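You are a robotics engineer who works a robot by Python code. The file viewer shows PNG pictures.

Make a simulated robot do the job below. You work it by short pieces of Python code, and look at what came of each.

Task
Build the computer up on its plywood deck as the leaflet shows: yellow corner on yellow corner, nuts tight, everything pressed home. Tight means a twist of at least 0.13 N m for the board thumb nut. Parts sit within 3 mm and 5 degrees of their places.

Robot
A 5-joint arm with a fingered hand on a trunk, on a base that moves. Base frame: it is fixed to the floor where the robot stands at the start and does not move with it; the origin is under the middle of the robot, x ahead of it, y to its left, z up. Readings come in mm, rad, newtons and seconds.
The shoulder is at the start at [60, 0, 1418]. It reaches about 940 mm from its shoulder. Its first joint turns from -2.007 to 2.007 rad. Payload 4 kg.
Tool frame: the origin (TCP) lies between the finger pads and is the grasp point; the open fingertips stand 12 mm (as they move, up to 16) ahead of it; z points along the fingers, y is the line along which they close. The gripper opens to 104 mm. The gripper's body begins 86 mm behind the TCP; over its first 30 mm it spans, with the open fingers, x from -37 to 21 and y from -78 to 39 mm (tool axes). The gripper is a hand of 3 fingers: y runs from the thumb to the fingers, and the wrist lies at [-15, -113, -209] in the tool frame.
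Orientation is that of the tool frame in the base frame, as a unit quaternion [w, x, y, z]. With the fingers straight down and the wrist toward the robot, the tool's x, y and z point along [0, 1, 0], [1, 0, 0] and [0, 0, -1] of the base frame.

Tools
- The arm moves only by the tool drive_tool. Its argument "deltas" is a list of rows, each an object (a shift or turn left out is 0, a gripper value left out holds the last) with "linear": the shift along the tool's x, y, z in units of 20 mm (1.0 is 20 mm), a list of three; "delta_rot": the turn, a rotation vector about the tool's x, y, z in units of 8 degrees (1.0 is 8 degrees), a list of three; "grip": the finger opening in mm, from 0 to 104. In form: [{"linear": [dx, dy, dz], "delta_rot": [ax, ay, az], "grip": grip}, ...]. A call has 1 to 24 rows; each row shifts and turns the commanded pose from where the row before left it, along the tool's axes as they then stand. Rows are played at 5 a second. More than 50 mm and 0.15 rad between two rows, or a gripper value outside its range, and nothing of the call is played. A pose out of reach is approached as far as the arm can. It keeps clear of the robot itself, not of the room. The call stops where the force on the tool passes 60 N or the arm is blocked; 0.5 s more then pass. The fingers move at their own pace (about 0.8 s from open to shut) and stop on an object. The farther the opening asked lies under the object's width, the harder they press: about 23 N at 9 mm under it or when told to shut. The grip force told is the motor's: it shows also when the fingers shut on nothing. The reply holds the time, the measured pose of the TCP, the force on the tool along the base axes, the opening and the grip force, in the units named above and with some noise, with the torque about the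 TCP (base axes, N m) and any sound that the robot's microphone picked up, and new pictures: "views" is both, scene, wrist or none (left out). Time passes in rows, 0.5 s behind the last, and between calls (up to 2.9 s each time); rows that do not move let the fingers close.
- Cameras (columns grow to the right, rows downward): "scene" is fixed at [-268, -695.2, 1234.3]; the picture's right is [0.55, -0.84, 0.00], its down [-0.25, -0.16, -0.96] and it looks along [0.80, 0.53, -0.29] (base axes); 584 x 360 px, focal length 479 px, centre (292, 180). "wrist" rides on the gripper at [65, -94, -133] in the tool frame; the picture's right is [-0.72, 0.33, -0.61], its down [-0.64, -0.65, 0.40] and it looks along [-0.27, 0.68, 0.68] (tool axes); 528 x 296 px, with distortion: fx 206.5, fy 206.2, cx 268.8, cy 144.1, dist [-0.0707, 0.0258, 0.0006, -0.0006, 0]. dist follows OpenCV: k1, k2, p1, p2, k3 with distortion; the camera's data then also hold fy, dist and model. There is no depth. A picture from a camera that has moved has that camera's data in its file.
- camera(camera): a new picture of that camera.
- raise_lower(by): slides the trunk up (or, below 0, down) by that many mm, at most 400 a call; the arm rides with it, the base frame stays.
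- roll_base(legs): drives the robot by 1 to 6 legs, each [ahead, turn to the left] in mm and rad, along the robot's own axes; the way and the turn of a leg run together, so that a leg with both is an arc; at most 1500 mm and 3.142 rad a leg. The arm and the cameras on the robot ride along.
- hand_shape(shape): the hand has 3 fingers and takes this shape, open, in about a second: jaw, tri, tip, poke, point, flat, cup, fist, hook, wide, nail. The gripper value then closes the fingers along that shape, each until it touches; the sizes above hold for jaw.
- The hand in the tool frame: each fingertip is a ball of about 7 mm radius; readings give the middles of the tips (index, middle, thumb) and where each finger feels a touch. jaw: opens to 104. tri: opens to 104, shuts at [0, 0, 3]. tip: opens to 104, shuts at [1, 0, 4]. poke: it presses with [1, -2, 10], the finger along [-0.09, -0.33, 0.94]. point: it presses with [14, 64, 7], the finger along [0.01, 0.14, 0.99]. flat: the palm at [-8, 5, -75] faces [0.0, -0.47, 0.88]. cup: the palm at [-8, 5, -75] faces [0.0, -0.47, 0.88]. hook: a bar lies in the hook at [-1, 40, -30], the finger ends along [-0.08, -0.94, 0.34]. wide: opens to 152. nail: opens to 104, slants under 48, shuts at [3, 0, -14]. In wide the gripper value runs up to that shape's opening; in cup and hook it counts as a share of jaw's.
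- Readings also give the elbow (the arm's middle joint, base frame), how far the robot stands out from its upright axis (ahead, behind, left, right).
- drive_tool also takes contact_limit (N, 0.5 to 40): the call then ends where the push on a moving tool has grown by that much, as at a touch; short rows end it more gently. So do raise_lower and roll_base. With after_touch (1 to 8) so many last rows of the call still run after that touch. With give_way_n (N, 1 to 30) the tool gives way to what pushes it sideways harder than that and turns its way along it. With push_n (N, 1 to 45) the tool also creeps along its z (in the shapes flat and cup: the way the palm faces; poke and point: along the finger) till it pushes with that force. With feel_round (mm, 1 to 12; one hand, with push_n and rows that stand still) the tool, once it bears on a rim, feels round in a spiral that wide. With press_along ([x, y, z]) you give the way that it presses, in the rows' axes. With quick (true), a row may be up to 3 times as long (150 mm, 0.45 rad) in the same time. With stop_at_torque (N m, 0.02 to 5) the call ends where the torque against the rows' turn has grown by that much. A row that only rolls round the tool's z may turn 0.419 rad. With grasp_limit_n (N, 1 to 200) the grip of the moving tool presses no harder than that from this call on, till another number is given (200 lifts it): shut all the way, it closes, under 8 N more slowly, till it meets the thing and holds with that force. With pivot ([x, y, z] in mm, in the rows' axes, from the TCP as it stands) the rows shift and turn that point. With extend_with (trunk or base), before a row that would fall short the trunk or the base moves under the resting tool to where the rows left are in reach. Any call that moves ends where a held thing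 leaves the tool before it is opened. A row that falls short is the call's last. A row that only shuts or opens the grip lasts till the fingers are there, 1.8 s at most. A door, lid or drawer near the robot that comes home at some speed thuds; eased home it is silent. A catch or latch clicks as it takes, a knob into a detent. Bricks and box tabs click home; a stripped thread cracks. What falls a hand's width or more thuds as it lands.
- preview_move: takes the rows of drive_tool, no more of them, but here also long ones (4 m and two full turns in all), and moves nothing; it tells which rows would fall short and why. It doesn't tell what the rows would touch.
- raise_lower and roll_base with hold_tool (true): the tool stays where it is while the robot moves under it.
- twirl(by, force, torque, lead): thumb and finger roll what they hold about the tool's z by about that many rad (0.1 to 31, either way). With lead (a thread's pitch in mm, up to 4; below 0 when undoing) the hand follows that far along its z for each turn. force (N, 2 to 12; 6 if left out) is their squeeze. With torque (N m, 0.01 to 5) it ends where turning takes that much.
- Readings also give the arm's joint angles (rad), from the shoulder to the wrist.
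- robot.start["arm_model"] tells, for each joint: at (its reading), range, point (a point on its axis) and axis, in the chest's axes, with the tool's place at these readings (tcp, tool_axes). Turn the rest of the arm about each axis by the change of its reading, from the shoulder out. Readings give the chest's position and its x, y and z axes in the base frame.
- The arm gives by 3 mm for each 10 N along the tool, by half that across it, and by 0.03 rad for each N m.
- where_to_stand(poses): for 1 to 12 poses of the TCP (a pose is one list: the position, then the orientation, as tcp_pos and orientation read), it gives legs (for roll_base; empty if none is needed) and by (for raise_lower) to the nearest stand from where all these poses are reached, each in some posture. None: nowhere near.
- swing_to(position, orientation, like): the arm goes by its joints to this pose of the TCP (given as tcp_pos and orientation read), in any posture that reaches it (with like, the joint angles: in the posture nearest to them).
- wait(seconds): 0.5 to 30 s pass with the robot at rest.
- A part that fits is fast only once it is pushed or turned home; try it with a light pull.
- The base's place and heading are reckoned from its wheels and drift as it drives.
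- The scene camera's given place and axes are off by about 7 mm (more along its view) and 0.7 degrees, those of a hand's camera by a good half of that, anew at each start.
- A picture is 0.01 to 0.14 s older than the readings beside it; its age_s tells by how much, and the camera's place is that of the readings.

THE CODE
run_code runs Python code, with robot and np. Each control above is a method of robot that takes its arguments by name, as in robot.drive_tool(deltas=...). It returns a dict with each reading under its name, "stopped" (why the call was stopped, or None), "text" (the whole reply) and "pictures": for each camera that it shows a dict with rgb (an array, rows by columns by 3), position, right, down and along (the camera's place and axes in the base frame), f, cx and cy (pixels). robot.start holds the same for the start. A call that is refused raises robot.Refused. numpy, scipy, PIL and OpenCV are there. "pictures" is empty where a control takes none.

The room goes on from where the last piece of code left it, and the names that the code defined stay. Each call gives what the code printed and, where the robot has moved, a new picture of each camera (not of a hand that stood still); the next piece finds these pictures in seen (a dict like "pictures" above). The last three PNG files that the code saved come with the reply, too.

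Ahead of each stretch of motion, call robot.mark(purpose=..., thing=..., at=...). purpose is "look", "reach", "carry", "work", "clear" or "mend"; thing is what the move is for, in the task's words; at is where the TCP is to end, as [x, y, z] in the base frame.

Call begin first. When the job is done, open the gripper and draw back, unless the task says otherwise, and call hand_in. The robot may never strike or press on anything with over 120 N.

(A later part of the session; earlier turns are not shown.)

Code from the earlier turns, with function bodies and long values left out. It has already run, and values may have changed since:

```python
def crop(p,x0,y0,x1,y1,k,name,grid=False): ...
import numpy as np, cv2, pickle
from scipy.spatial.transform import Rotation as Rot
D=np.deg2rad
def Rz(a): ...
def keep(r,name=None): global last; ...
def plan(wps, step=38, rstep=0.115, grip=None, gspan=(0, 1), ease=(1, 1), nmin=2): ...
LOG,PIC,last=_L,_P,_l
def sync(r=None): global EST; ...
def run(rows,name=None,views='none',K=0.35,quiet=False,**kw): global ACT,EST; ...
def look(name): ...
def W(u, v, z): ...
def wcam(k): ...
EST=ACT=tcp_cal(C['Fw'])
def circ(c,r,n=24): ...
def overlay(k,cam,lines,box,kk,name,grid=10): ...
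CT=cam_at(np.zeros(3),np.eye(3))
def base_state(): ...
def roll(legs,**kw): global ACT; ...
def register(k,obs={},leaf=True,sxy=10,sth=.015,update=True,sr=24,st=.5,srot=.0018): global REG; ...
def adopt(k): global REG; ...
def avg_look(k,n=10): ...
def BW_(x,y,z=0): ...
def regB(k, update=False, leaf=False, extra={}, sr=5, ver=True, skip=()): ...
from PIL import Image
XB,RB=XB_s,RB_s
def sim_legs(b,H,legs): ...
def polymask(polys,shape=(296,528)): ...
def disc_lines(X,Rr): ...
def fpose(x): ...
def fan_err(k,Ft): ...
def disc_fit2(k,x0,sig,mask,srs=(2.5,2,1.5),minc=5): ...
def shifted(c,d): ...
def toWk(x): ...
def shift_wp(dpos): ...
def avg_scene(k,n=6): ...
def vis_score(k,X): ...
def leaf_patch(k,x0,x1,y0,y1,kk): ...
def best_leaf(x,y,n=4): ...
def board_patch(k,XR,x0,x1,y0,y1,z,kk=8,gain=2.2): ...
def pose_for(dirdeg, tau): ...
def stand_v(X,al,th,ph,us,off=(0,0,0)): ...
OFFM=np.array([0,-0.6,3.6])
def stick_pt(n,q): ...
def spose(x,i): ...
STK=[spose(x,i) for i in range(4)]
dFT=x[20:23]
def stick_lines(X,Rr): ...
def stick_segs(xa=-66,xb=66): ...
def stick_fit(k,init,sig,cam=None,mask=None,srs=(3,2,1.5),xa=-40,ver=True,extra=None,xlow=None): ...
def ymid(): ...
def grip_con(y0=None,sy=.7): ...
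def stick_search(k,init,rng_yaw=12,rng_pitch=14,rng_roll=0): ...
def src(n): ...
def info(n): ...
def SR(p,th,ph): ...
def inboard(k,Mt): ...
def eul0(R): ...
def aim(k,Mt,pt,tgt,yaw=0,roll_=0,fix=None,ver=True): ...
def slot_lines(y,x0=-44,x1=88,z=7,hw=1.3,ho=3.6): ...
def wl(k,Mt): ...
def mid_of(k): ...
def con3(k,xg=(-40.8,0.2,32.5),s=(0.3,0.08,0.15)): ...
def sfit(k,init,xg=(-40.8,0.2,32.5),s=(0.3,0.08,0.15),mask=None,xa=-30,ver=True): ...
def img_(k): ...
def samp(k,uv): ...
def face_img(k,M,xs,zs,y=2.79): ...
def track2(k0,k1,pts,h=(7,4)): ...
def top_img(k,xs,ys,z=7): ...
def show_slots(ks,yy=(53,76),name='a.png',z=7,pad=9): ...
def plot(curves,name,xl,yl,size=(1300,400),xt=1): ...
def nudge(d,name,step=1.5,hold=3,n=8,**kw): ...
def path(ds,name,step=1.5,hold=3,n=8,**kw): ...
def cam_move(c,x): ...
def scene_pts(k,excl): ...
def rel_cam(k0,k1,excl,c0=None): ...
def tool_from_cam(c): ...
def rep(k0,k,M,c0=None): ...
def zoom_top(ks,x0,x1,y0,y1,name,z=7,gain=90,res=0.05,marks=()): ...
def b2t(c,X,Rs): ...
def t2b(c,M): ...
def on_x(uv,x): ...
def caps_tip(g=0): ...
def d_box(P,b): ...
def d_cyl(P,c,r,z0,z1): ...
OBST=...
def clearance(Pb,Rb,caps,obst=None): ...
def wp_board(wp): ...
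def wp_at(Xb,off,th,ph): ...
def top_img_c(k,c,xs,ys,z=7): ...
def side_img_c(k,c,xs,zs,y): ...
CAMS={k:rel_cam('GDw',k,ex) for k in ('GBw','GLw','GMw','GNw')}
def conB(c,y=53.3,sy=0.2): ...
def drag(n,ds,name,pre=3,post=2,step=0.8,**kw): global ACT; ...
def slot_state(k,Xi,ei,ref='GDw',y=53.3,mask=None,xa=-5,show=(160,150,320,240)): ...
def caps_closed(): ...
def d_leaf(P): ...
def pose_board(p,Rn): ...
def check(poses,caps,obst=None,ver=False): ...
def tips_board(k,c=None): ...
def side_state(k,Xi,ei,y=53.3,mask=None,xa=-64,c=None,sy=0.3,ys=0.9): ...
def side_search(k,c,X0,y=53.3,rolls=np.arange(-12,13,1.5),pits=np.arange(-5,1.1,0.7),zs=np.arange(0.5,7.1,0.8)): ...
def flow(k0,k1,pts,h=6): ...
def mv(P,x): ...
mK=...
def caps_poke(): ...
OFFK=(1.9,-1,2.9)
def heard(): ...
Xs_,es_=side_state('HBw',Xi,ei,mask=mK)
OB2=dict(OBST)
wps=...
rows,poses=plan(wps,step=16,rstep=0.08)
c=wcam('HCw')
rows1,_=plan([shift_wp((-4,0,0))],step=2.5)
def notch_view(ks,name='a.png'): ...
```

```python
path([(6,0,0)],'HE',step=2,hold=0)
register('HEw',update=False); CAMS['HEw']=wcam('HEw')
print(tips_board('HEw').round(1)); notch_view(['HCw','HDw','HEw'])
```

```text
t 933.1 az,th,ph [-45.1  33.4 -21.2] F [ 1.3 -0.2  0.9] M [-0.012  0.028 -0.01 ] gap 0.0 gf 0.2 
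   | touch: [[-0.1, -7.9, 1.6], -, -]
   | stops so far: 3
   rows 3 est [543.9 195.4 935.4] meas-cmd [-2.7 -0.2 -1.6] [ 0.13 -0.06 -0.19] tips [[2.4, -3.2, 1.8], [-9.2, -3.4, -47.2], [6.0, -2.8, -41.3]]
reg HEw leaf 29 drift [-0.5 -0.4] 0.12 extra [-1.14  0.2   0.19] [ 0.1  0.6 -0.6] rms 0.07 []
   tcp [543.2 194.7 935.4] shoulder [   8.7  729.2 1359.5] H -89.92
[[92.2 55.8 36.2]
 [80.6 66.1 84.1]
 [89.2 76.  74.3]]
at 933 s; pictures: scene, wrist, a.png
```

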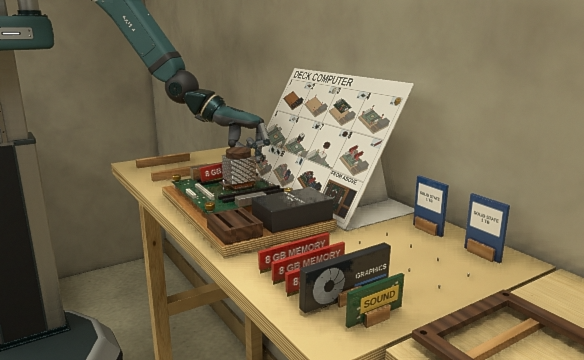

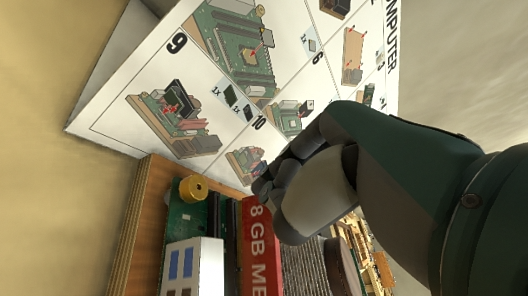

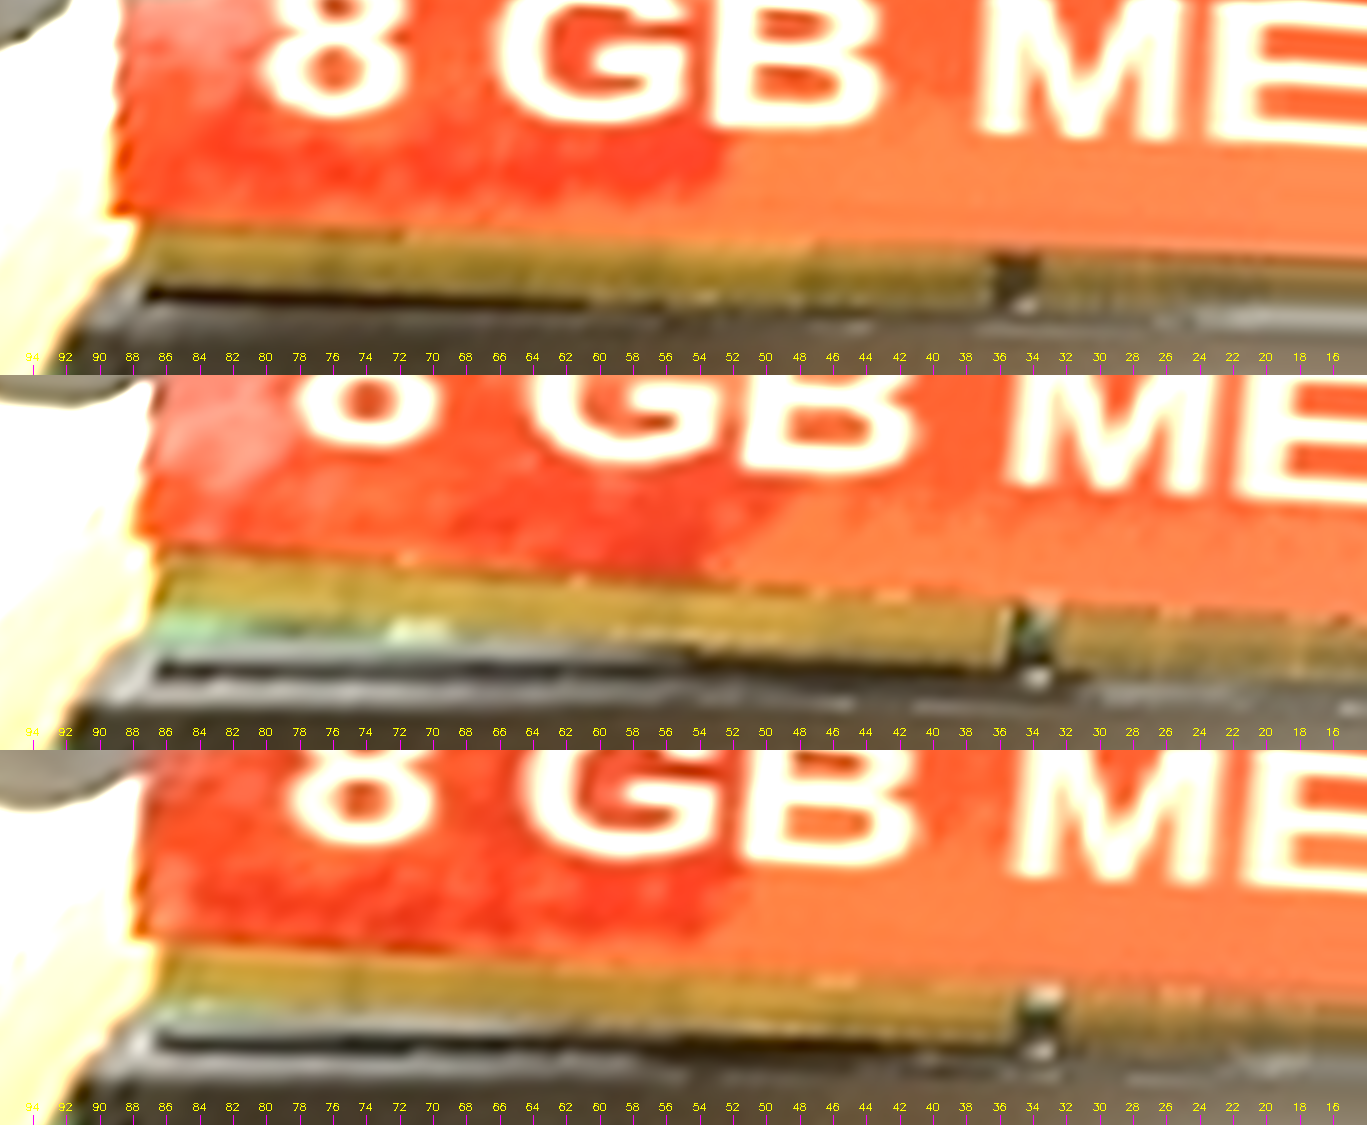

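```python
sync(); ACT=EST
wps=[shift_wp((5,0,2)),shift_wp((4,0,16)),wp_at((80,54,59),OFFK,33,-20)]
rows,poses=plan(wps,step=9,rstep=0.08); check(poses[1:],caps_poke(),OB2)
run(rows,'HF'); avg_look('HFw',8)
register('HFw',update=False); CAMS['HFw']=wcam('HFw')
print(tips_board('HFw').round(1)); notch_view(['HCw','HEw','HFw'])
```

```text
clearance {'sink': (32.9, 0, 4), 'fan': (42.8, 4, 4), 'port': (38.9, 8, 0), 'leaf': (53.9, 0, 0), 'stick': (2.0, 0, 0)}
t 934.7 az,th,ph [-45.8  33.1 -20.2] F [0.9 0.5 0.2] M [ 0.026 -0.011 -0.01 ] gap 0.0 gf 0.0 
   | stops so far: 3
   rows 6 est [529.7 195.8 957.2] meas-cmd [1.1 0.5 0.2] [-0.18  0.13  0.24] tips [[1.9, 0.2, 3.6], [-9.2, -3.4, -47.2], [6.0, -2.8, -41.3]]
reg HFw leaf 36 drift [1.6 2.9] -0.32 extra [-0.18  0.08  0.07] [-0.3 -2.2  1.3] rms 0.07 []
   tcp [531.4 195.8 957.2] shoulder [   9.2  728.7 1357.1] H -89.9
[[ 83.2  53.3  59. ]
 [ 68.2  66.  107.2]
 [ 77.1  75.8  97.7]]
at 935 s; pictures: scene, wrist, a.png
```

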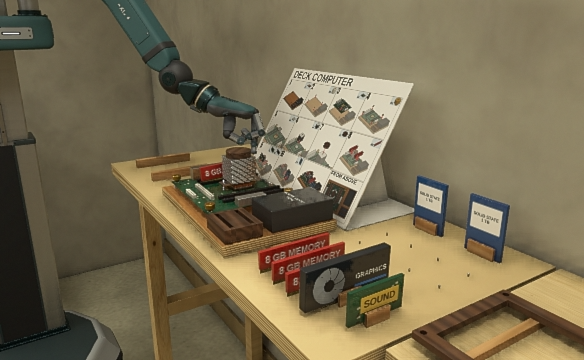

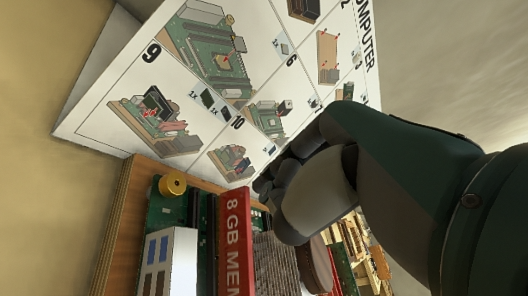

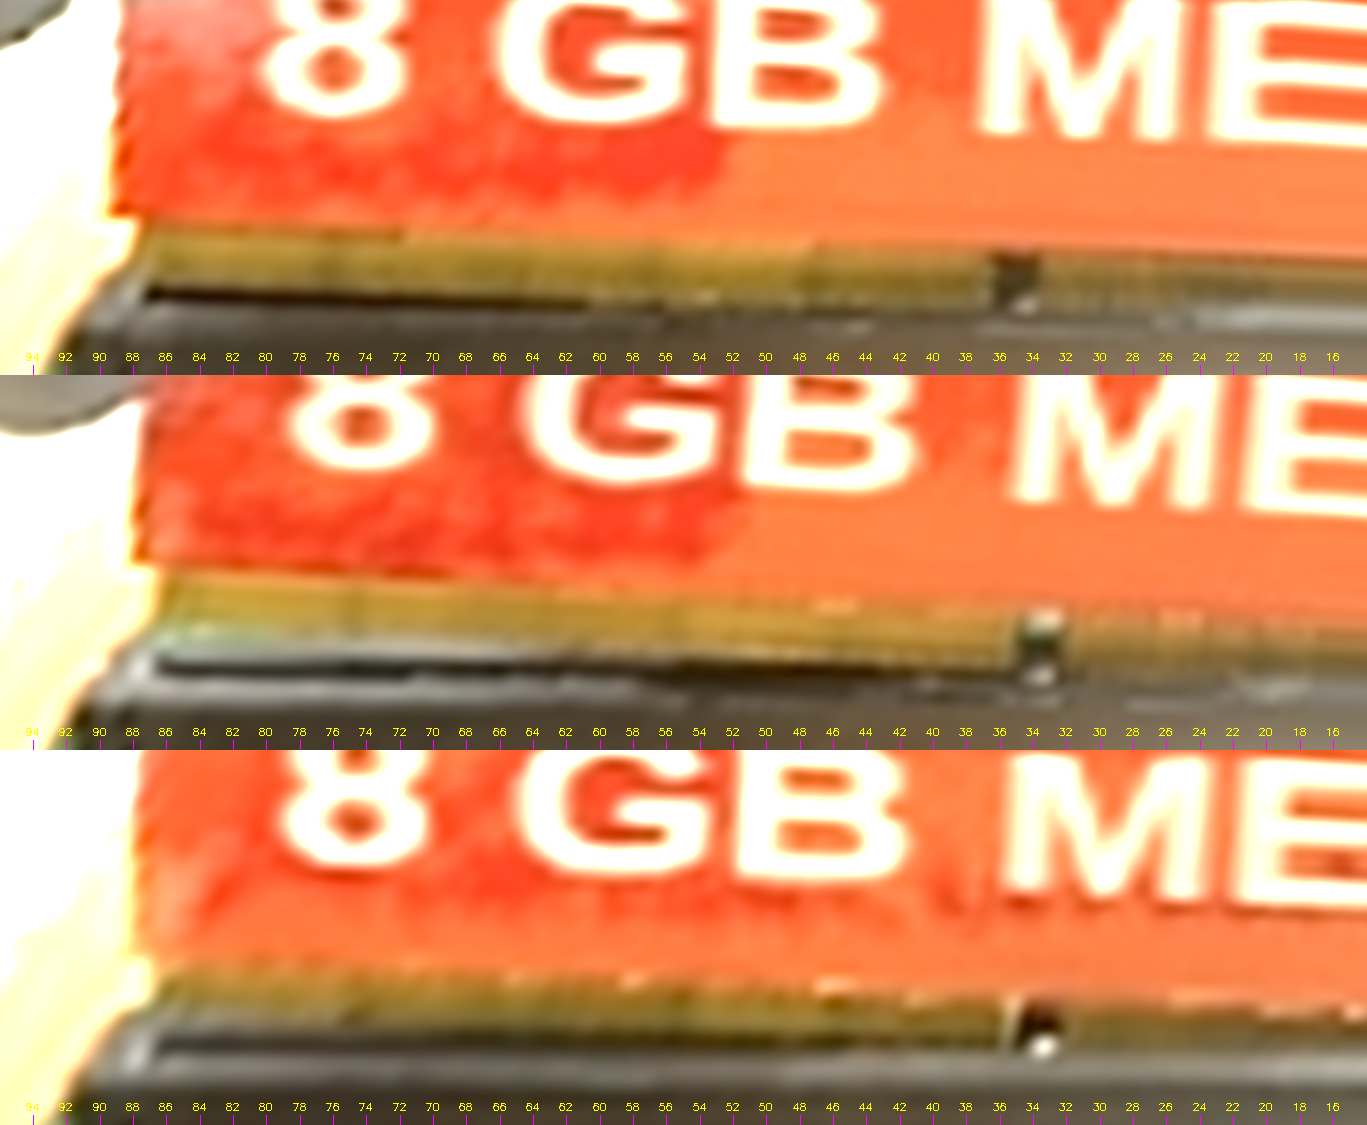

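```python
register('HFw',update=True); adopt('HFw'); ACT=EST
robot.mark(purpose='work',thing='memory stick',at=[float(x) for x in W(*BW_(20,53.3,48))])
wps=[wp_at((50,54.5,57),OFFK,33,-17),wp_at((23,54.8,52.5),OFFK,33,-15)]
rows,poses=plan(wps,step=14,rstep=0.08); check(poses,caps_poke())
run(rows,'HG'); avg_look('HGw',6); regB('HGw',update=False,leaf=True)
Xs_,es_=side_state('HGw',Xs_,es_,mask=mK)
T_=tips_board('HGw')[0]
drag(14,[(-5,55.5-T_[1]+1.0,0)],'HH',pre=0,post=3,step=1.0); print(heard())
regB('HHw',update=False,leaf=True); Xi,ei=side_search('HHw',wcam('HHw'),22.0); Xs_,es_=side_state('HHw',Xi,ei,mask=mK)
```

```text
reg HFw leaf 36 drift [0.2 0.2] -0.02 extra [-0.19  0.08  0.07] [-0.2 -2.3  1.2] rms 0.07 []
   tcp [531.4 195.8 957.2] shoulder [   7.8  725.6 1357.1] H -89.57
tcp [531.4 195.6 957.3] dz 0.2
clearance {'sink': (18.8, 3, 5), 'fan': (10.3, 3, 5), 'port': (38.2, 0, 5), 'leaf': (79.5, 0, 0)}
t 936.4 az,th,ph [-49.1  32.8 -15.1] F [-0.9 -0.4 -0.1] M [ 0.013 -0.005  0.04 ] gap 0.0 gf 0.0 
   | stops so far: 3
   rows 6 est [472.2 198.8 950.5] meas-cmd [ 0.1 -0.5 -0. ] [-0.25 -0.13  0.04] tips [[1.9, 0.2, 3.6], [-9.2, -3.4, -47.2], [6.0, -2.8, -41.3]]
regB 6 of 6 reg HGw leaf 49 drift [-0. -0.] 0.0 extra [-0.98  0.39  0.31] [-1.1 -5.5 -0.2] rms 0.13    tcp [471.5 199.3 950.5] shoulder [   8.   725.4 1357.1] H -89.57
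HGw stick [-1.87  1.37 -0.54 -2.73 -1.03  0.15] [(0, 85, -0.08, 0.09), (1, 91, 0.06, 0.17), (2, 91, 0.0, 0.1), (3, 14, 0.14, 0.27), (4, 2, -0.0, 0.04)]
stick [20.8  53.17  6.68] [-4.8 -3.4  0. ] front [-45.09  53.13   2.81] rear [86.69 53.21 10.56] tips [[23.4, 53.9, 52.0], [17.6, 75.2, 91.4]]
t 938.7 az,th,ph [-49.1  32.  -15. ] F [ 4.7 -1.1 12.2] M [-0.066 -0.126  0.01 ] gap 0.0 gf 0.0 
   | mean force: [1.19, -2.16, 13.57]
   | touch: [[4.4, 7.5, 10.5], -, -]
   | stops so far: 3
   tips [[1.2, 3.0, 3.3], [-9.2, -3.4, -47.2], [6.0, -2.8, -41.3]]
['mean force: [1.19, -2.16, 13.57]']
regB 6 of 8 reg HHw leaf 49 drift [0.4 0.3] -0.03 extra [-0.76  0.34  0.25] [-0.3 -0.9  0.3] rms 0.11    tcp [469.8 201.  945.2] shoulder [   8.   726.5 1358.4] H -89.56
search (np.float64(129.08963367456855), array([22.   , 52.831,  4.5  ]), (np.float64(-9.0), np.float64(-1.4999999999999991), 0))
HHw stick [-2.19 -0.54 -0.86  1.34 -0.68  0.51] [(0, 65, -0.07, 0.11), (1, 88, 0.05, 0.17), (2, 92, 0.02, 0.08), (3, 11, 0.01, 0.05), (4, 2, -0.05, 0.13)]
stick [20.19 53.34  4.02] [-7.7 -2.1  0.6] front [-45.76  52.64   1.6 ] rear [86.14 54.03  6.44] tips [[23.5, 53.8, 47.6], [15.6, 77.3, 85.4]]
at 939 s; pictures: scene, wrist, a.png, b.png
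```

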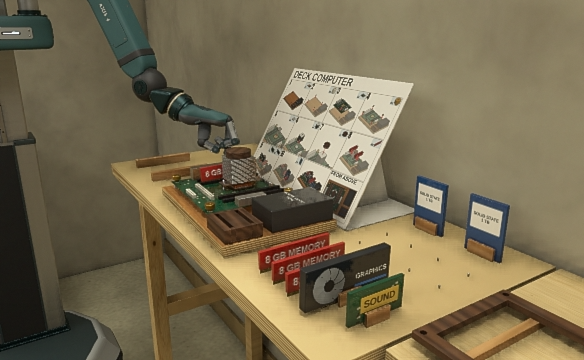

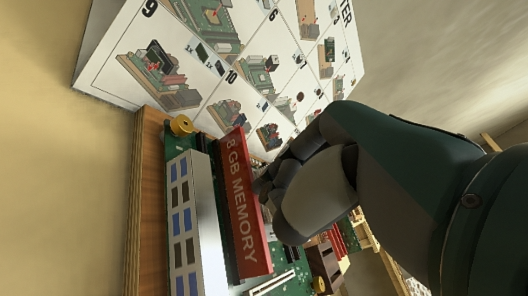

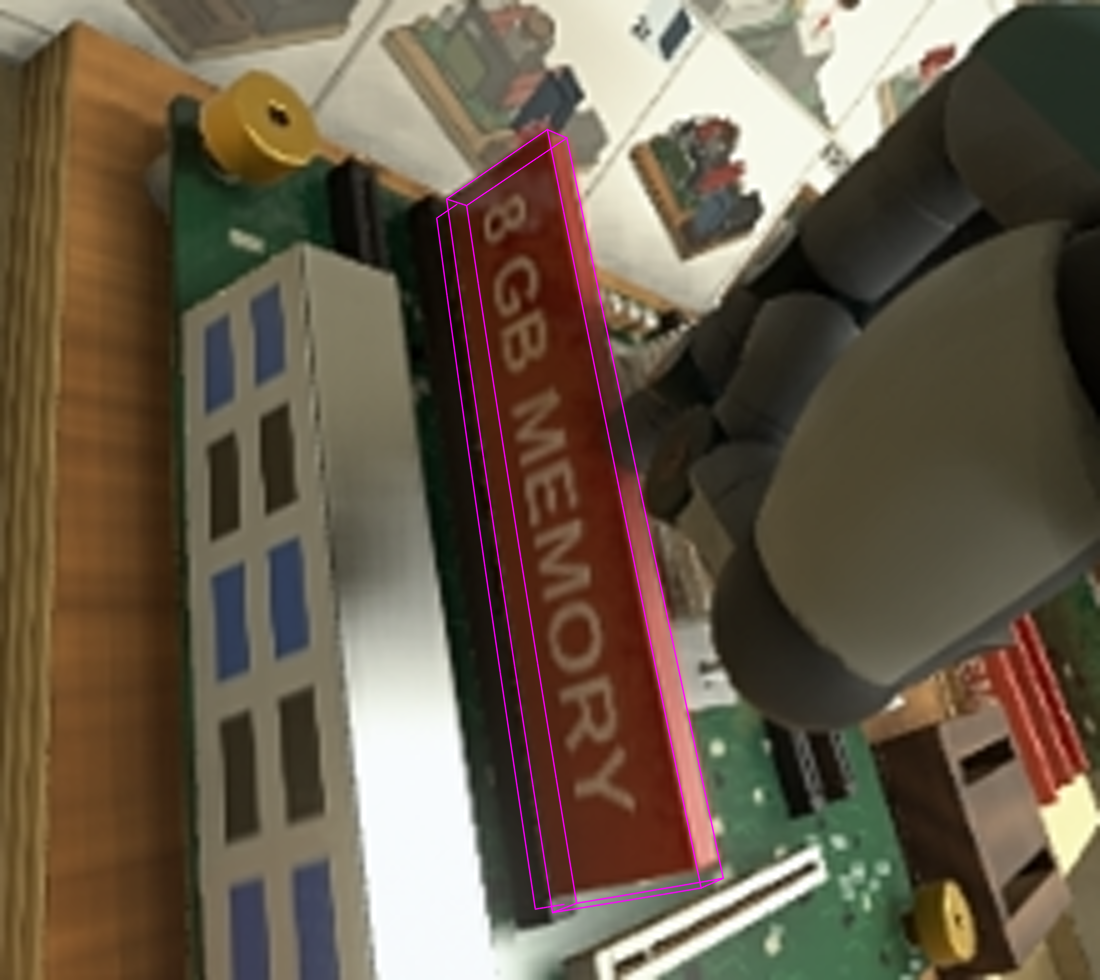

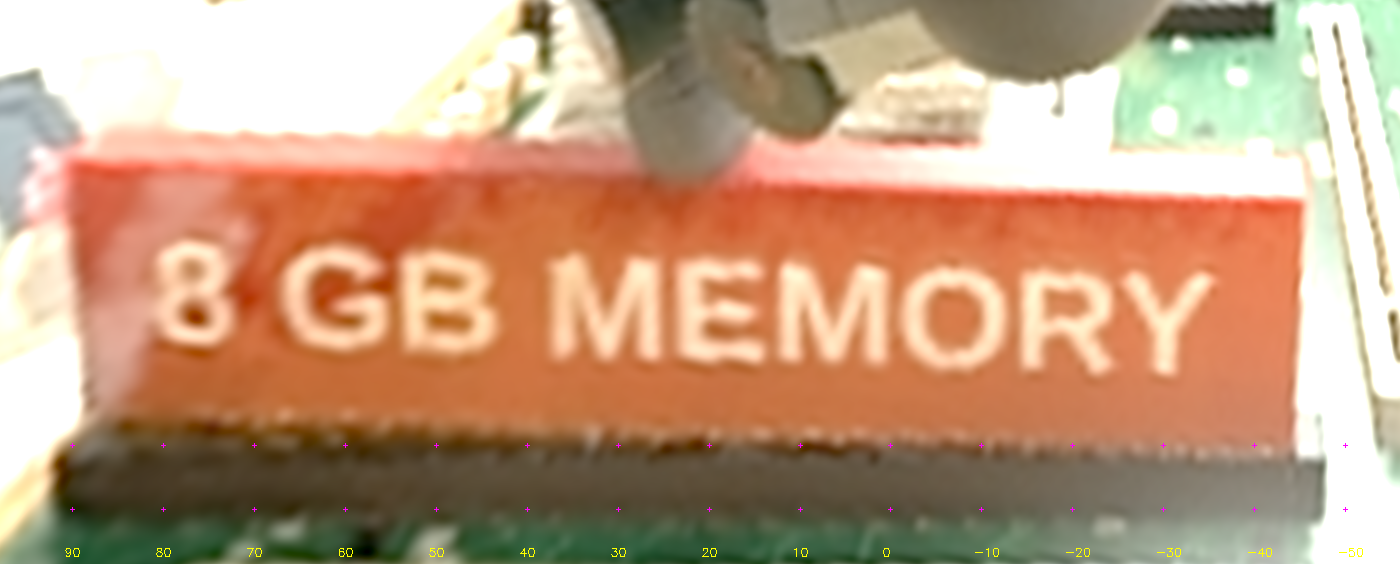

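```python
drag(13,[(-0.5,-4.6,0)],'HI',pre=0,post=3,step=1.2); print(heard())
regB('HIw',update=False,leaf=True); Xi,ei=side_search('HIw',wcam('HIw'),20.8); Xs_,es_=side_state('HIw',Xi,ei,mask=mK)
```

```text
t 941.0 az,th,ph [-49.4  32.3 -15.3] F [ 1.7 -0.2 13.4] M [-0.041 -0.083  0.02 ] gap 0.0 gf 0.1 
   | mean force: [1.61, -0.53, 12.16]
   | touch: [[5.6, 2.0, 10.5], -, -]
   | stops so far: 3
   tips [[1.8, -2.3, 1.8], [-9.2, -3.4, -47.2], [6.0, -2.8, -41.3]]
['mean force: [1.61, -0.53, 12.16]']
regB 6 of 8 reg HIw leaf 50 drift [0.4 0.3] -0.03 extra [-0.67  0.31  0.24] [-0.9 -1.4 -0.6] rms 0.1    tcp [468.1 196.9 944.8] shoulder [   7.7  726.6 1358.5] H -89.57
search (np.float64(133.96850322831173), array([20.8  , 53.143,  4.5  ]), (np.float64(-3.0), np.float64(-1.4999999999999991), 0))
HIw stick [-1.23 -1.44 -1.1   2.89 -0.58  0.26] [(0, 63, -0.02, 0.12), (1, 80, 0.06, 0.2), (2, 93, 0.01, 0.08), (3, 15, 0.15, 0.27), (4, 2, -0.11, 0.04)]
stick [19.9  53.44  3.84] [-0.1 -2.1  0.3] front [-46.05  53.12   1.45] rear [85.86 53.76  6.23] tips [[18.0, 53.4, 46.9], [14.3, 73.1, 85.2]]
at 941 s; pictures: scene, wrist, a.png, b.png
```

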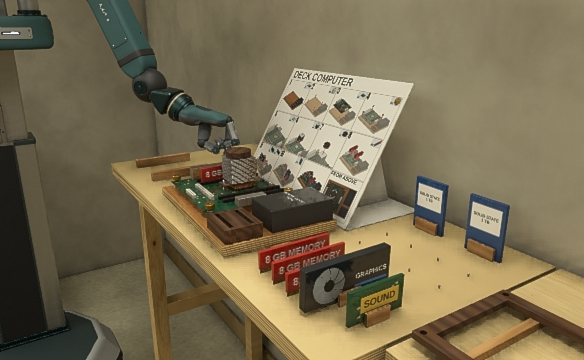

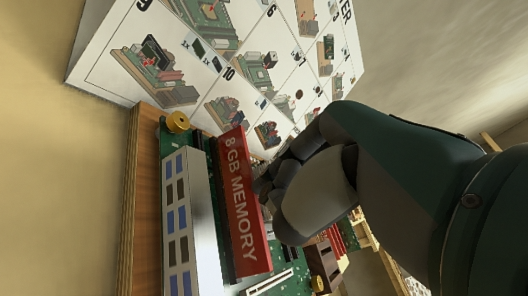

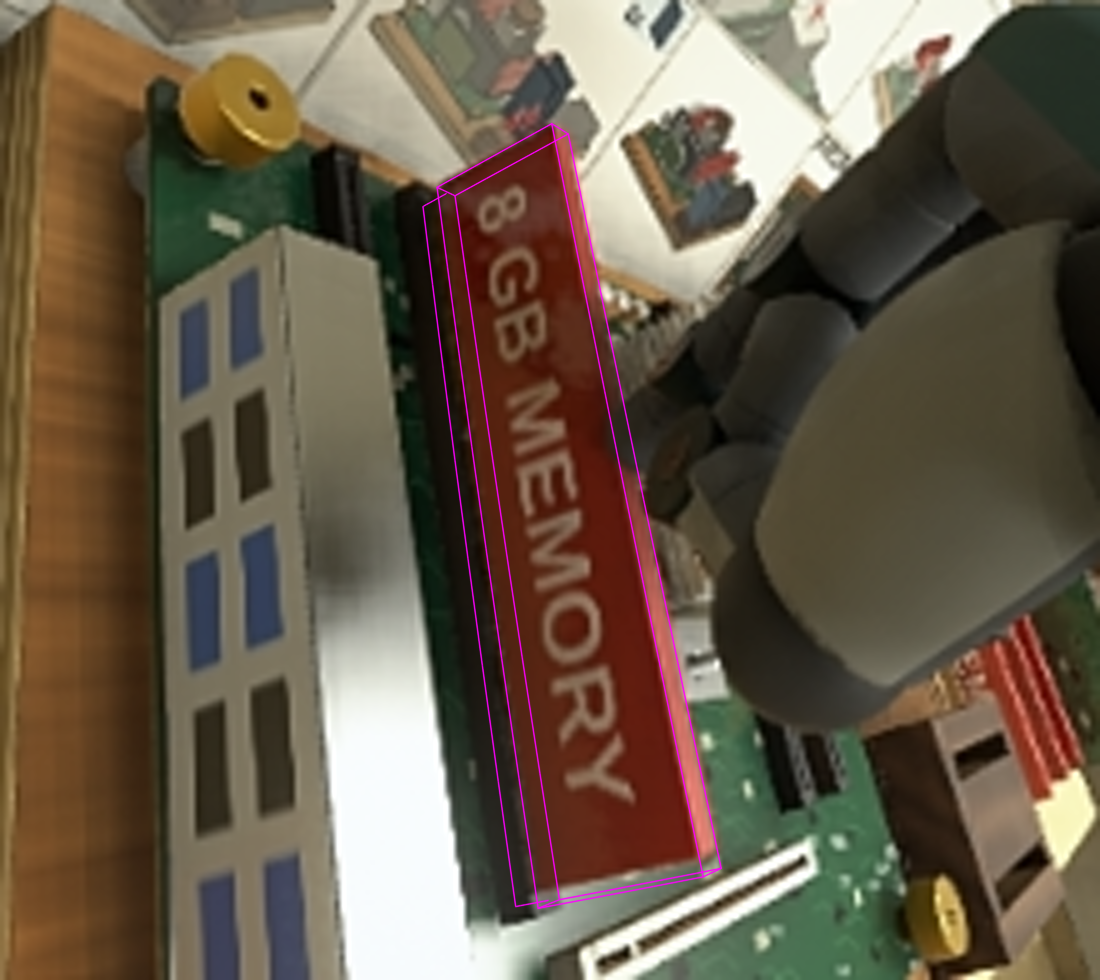

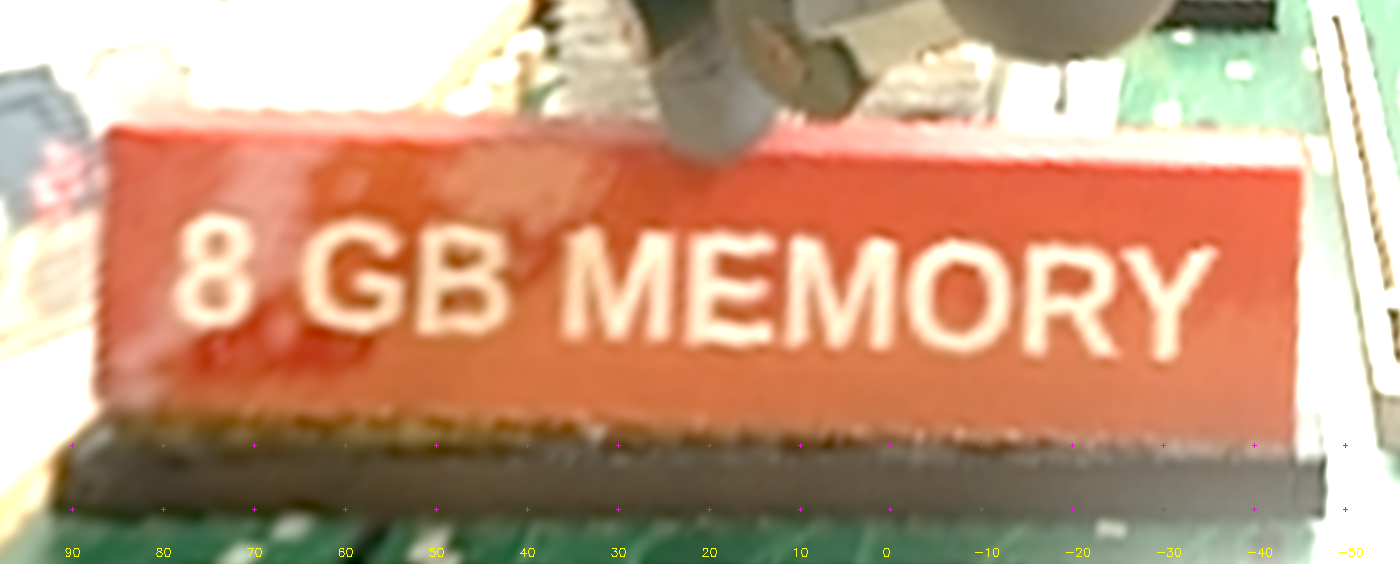

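```python
drag(25,[(1.5,2.6,0)],'HJ',pre=0,post=5,step=1.5); print(heard())
regB('HJw',update=False,leaf=True); Xi,ei=side_search('HJw',wcam('HJw'),20.5); Xs_,es_=side_state('HJw',Xi,ei,mask=mK)
```

```text
t 943.1 az,th,ph [-49.2  31.7 -15.3] F [-5.3  1.2 23.8] M [-0.058 -0.144 -0.03 ] gap 0.0 gf 0.0 
   | mean force: [-3.11, 1.11, 24.16]
   | touch: [[4.5, 3.7, 10.2], -, -]
   | heard: snap
   | stops so far: 3
   tips [[1.5, -0.1, 2.9], [-9.2, -3.4, -47.2], [6.0, -2.8, -41.3]]
['mean force: [-3.11, 1.11, 24.16]', 'heard: snap']
regB 5 of 8 reg HJw leaf 50 drift [0.3 0.3] -0.03 extra [-0.42  0.21  0.16] [-1.  -1.8 -0.4] rms 0.13    tcp [468.2 199.4 941.5] shoulder [   5.4  728.9 1359.2] H -89.58
search (np.float64(129.8495785594968), array([20.5  , 53.065,  2.1  ]), (np.float64(-4.5), np.float64(-0.09999999999999876), 0))
HJw stick [-0.55 -1.1  -0.45  2.24  0.06  0.13] [(0, 56, 0.0, 0.12), (1, 74, 0.04, 0.22), (2, 92, -0.01, 0.07), (3, 13, 0.11, 0.25), (4, 2, -0.11, 0.07)]
stick [19.92 53.25  1.62] [-2.3 -0.   0.1] front [-46.08  53.1    1.58] rear [85.92 53.39  1.66] tips [[19.6, 54.1, 43.7], [14.0, 75.8, 82.1]]
at 943 s; pictures: scene, wrist, a.png, b.png
```

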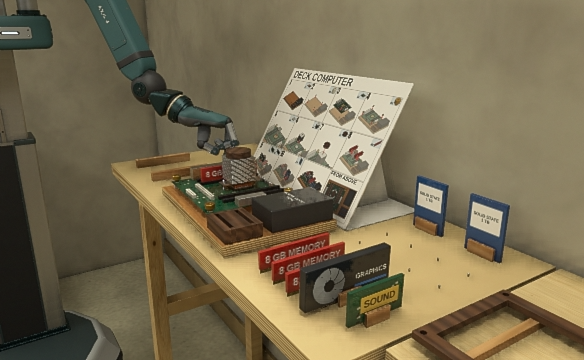

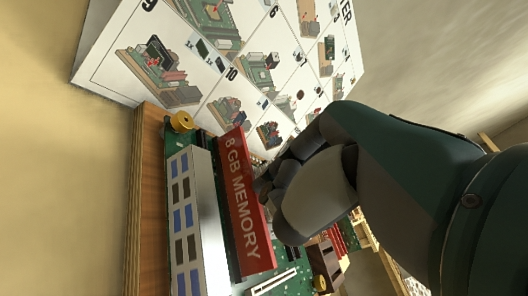

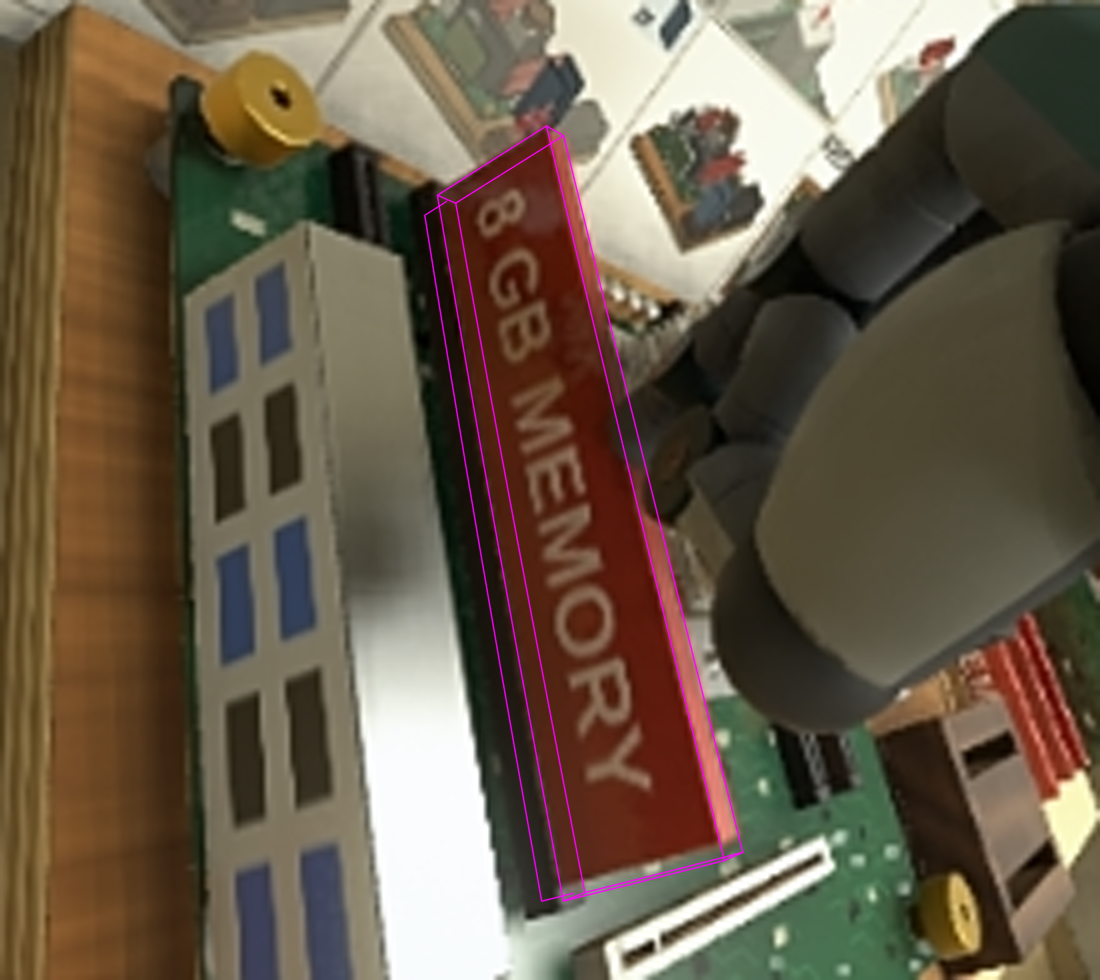

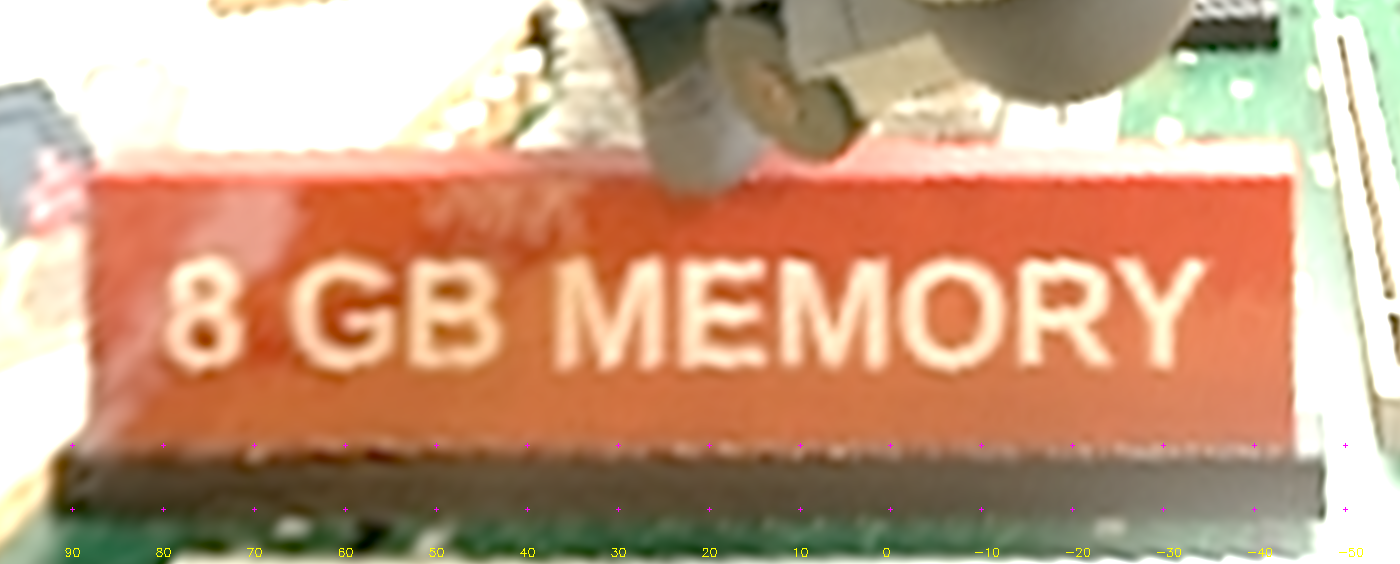

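```python
print(STK,dFT)
for tau in (30,33,36,39):
    al,th,ph=pose_for(-90.6,tau)
    print('pick',tau,round(al,1),round(th,1),round(ph,1),[np.round(stand_v(np.array([412-14,-162,891.5]),al,th,ph,us,OFFM),0) for us in (9,)])
for tau in (32,35,38,41):
    al,th,ph=pose_for(-92.7,tau)
    print('place',tau,round(al,1),round(th,1),round(ph,1),[np.round(stand_v(BW_(7,76.25,37),al,th,ph,us,OFFM),0) for us in (9,40,70)],[np.round(stand_v(BW_(7,-76.25,37),al,th,ph,us,OFFM),0) for us in (9,)],[np.round(stand_v(BW_(-8,-53.25,37),al,th,ph,us,OFFM),0) for us in (9,)])
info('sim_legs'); print(base_state())
```

```text
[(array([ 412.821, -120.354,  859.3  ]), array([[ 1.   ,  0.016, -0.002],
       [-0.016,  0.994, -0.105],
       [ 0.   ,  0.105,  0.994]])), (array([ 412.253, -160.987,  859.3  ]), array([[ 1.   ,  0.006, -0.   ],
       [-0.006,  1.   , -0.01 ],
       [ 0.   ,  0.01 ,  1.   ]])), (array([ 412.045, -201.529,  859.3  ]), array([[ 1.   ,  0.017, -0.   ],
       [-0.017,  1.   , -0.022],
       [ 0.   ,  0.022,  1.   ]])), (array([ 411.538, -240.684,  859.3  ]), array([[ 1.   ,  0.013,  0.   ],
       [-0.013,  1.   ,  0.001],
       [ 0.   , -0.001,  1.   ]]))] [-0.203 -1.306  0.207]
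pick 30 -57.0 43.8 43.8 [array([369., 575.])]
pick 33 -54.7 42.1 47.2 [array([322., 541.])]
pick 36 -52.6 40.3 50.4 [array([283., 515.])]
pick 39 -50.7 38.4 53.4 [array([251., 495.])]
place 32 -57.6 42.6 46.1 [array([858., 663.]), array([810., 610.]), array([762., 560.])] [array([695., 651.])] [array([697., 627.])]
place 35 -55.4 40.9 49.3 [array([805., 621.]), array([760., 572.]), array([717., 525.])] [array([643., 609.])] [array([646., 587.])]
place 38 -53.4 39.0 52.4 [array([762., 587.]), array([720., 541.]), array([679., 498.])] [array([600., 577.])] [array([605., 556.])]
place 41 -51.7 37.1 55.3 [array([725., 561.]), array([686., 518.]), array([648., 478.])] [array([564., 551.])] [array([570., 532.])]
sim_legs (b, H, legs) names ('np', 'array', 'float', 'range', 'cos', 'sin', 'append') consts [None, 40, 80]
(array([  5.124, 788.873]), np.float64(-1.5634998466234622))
at 943 s; pictures: none, as the robot has not moved
```

```python
def pre_drive(Xw,legs):
    """world point that will arrive at Xw when the base drives these legs"""
    b,H=base_state(); tr=sim_legs(b,H,legs); 
    b1=b.copy(); H1=H
    for d,t in legs:
        for i in range(100):
            b1=b1+d/100*np.array([np.cos(H1+t/200),np.sin(H1+t/200)]); H1+=t/100
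    q=Rz(H-H1)[:2,:2]@(np.array(Xw[:2])-b1)+b
    return np.array([q[0],q[1],Xw[2]]),b1,np.rad2deg(H1)
legs=[[205,0.035],[208,-0.112]]
al,th,ph=pose_for(-90.6,33.5); print(al,th,ph)
Xp,b1,H1=pre_drive((372,-160,1008),legs); print(Xp,b1,H1)
robot.mark(purpose='clear',thing='memory stick',at=[float(x) for x in W(*Xp)])
wps=[shift_wp((-1,-1,22)),(W(*(BW_(8,75,100))),35,10),(W(*Xp),th,ph)]
rows,poses=plan(wps,step=30,rstep=0.14); check(poses,caps_poke()); print(len(rows))
run(rows,None); sync(); ACT=EST
robot.mark(purpose='reach',thing='memory stick',at=[float(x) for x in W(395,-162,894)])
keep(robot.hand_shape(shape='tip'))
roll(legs)
look('HK'); avg_look('HKw',6)
register('HKw',update=True); adopt('HKw'); ACT=EST
crop(PIC['HKw'],0,0,528,296,2.5,'a.png')
```

```text
-54.37519252356925 41.75942042248925 47.71506176861542
[ 409.923  282.436 1008.   ] [  7.358 376.075] -93.9937175033829
clearance {'sink': (20.3, 0, 0), 'fan': (12.7, 3, 0), 'port': (39.8, 0, 0), 'leaf': (127.6, 0, 0)}
11
t 945.8 az,th,ph [-51.3  42.9  47.7] F [-0.2  0.6 -1. ] M [-0.006  0.041 -0.02 ] gap 0.0 gf 0.0 
   | stops so far: 3
   rows 11 est [ 410.4  282.1 1003.9] meas-cmd [  1.4  -0.9 -11.7] [ 0.91  0.69 -0.06] tips [[1.5, -0.1, 2.9], [-9.2, -3.4, -47.2], [6.0, -2.8, -41.3]]
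t 950.1 az,th,ph [-55.8  42.9  47.6] F [-0.3  0.2 -0.6] M [ 0.017 -0.015 -0.02 ] gap 91.2 gf 0.1 
   | stops so far: 3
   base [ 11.4 373.5] H -94.05 shoulder [   7.   313.7 1357.7] tcp [ 373.6 -160.9  996.1] [574.0, 286.0, 413.0, 326.0]
reg HKw leaf 1 drift [ 3.4 -1.5] 0.09 extra [0.01 0.01 0.  ] [ 0. -0.  0.] rms 0.0 []
   tcp [ 369.4 -160.   996.1] shoulder [   3.5  315.2 1357.7] H -94.14
tcp [ 369.4 -160.   996.1] dz -0.0
at 951 s; pictures: scene, wrist, a.png
```

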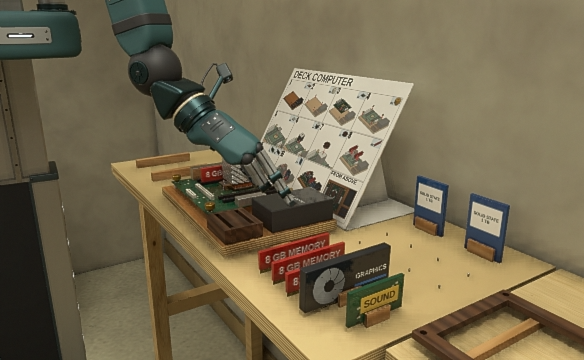

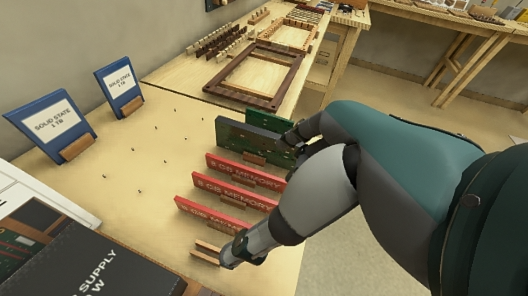

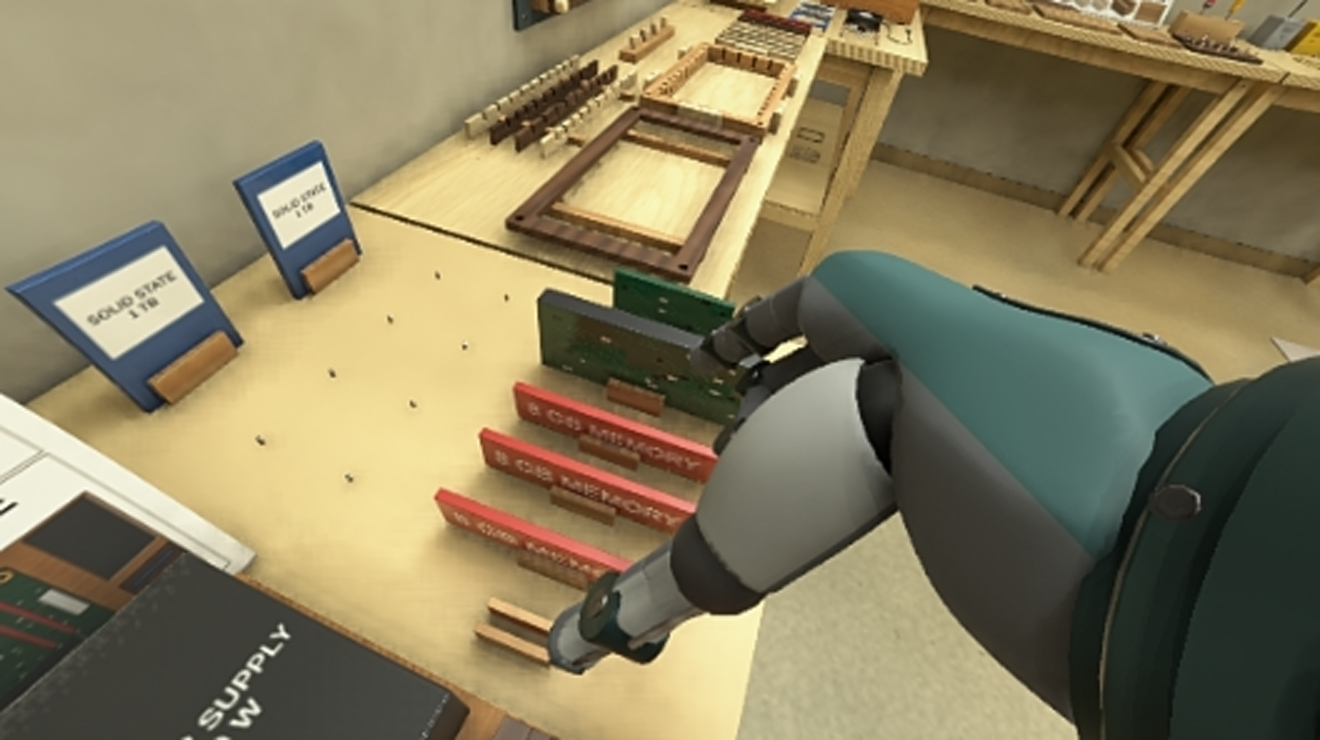

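```python
def w2t(c,X,Rw):
    P,R=tool_from_cam(c); return R.T@(np.array(X,float)-P),R.T@Rw
def t2w(c,M):
    P,R=tool_from_cam(c); return P+R@M[0],R@M[1]
def conH(c,z=859.8):
    def f(X,Rr):
        Xw,Rw=t2w(c,(X,Rr)); e=eul0(Rw); return [(Xw[2]-z)/0.15,e[1]/0.1,e[0]/1.0]
    return f
def holder_fit(k,X0,yaw,mask,xa=0,show=True):
    c=wcam(k); M=stick_fit(k,w2t(c,(X0[0],X0[1],859.8),Rz(D(yaw))),(8,8,8,5,5,5),mask=mask,xa=xa,xlow=(23,64),extra=conH(c),srs=(6,4,2.5,1.5))
    X,R=t2w(c,M); print(k,X.round(2),eul0(R).round(2)); return X,R,M
mO=polymask([[(216,262),(222,240),(268,212),(285,165),(275,145),(285,125),(330,98),(528,98),(528,296),(400,296),(350,215),(300,248),(270,268),(228,272)]])
L=[]
for i in (1,2,3):
    X,R,M=holder_fit('HKw',STK[i][0]+dFT,-0.6,mO,xa=-10); L+=stick_lines(*M)
    if i==1: S2=(X,R)
overlay('HKw',CT,L,(160,130,320,270),7,'a.png',grid=0)
```

```text
HKw stick [  3.45  -0.35  -1.51 -17.82  -0.06   0.42] [(0, 37, 0.05, 0.06), (1, 37, -0.02, 0.11), (2, 18, -0.02, 0.08), (3, 5, 0.2, 0.19), (4, 2, -0.03, 0.09)]
HKw [ 415.47 -172.01  859.8 ] [-17.82   0.    -0.18]
HKw stick [2.39 0.89 0.   1.12 0.   0.56] [(0, 34, -0.17, 0.05), (1, 34, 0.13, 0.09), (2, 17, 0.07, 0.09), (3, 6, 0.02, 0.11), (4, 2, 0.02, 0.06)]
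HKw [ 414.24 -200.95  859.81] [ 1.12 -0.   -0.04]
HKw stick [ 2.66  2.04 -0.   -1.18 -0.01  0.37] [(0, 31, -0.18, 0.05), (1, 31, 0.19, 0.09), (2, 16, -0.0, 0.06), (3, 6, 0.04, 0.13), (4, 2, 0.01, 0.04)]
HKw [ 414.02 -240.36  859.8 ] [-1.18 -0.   -0.23]
at 951 s; pictures: a.png
```

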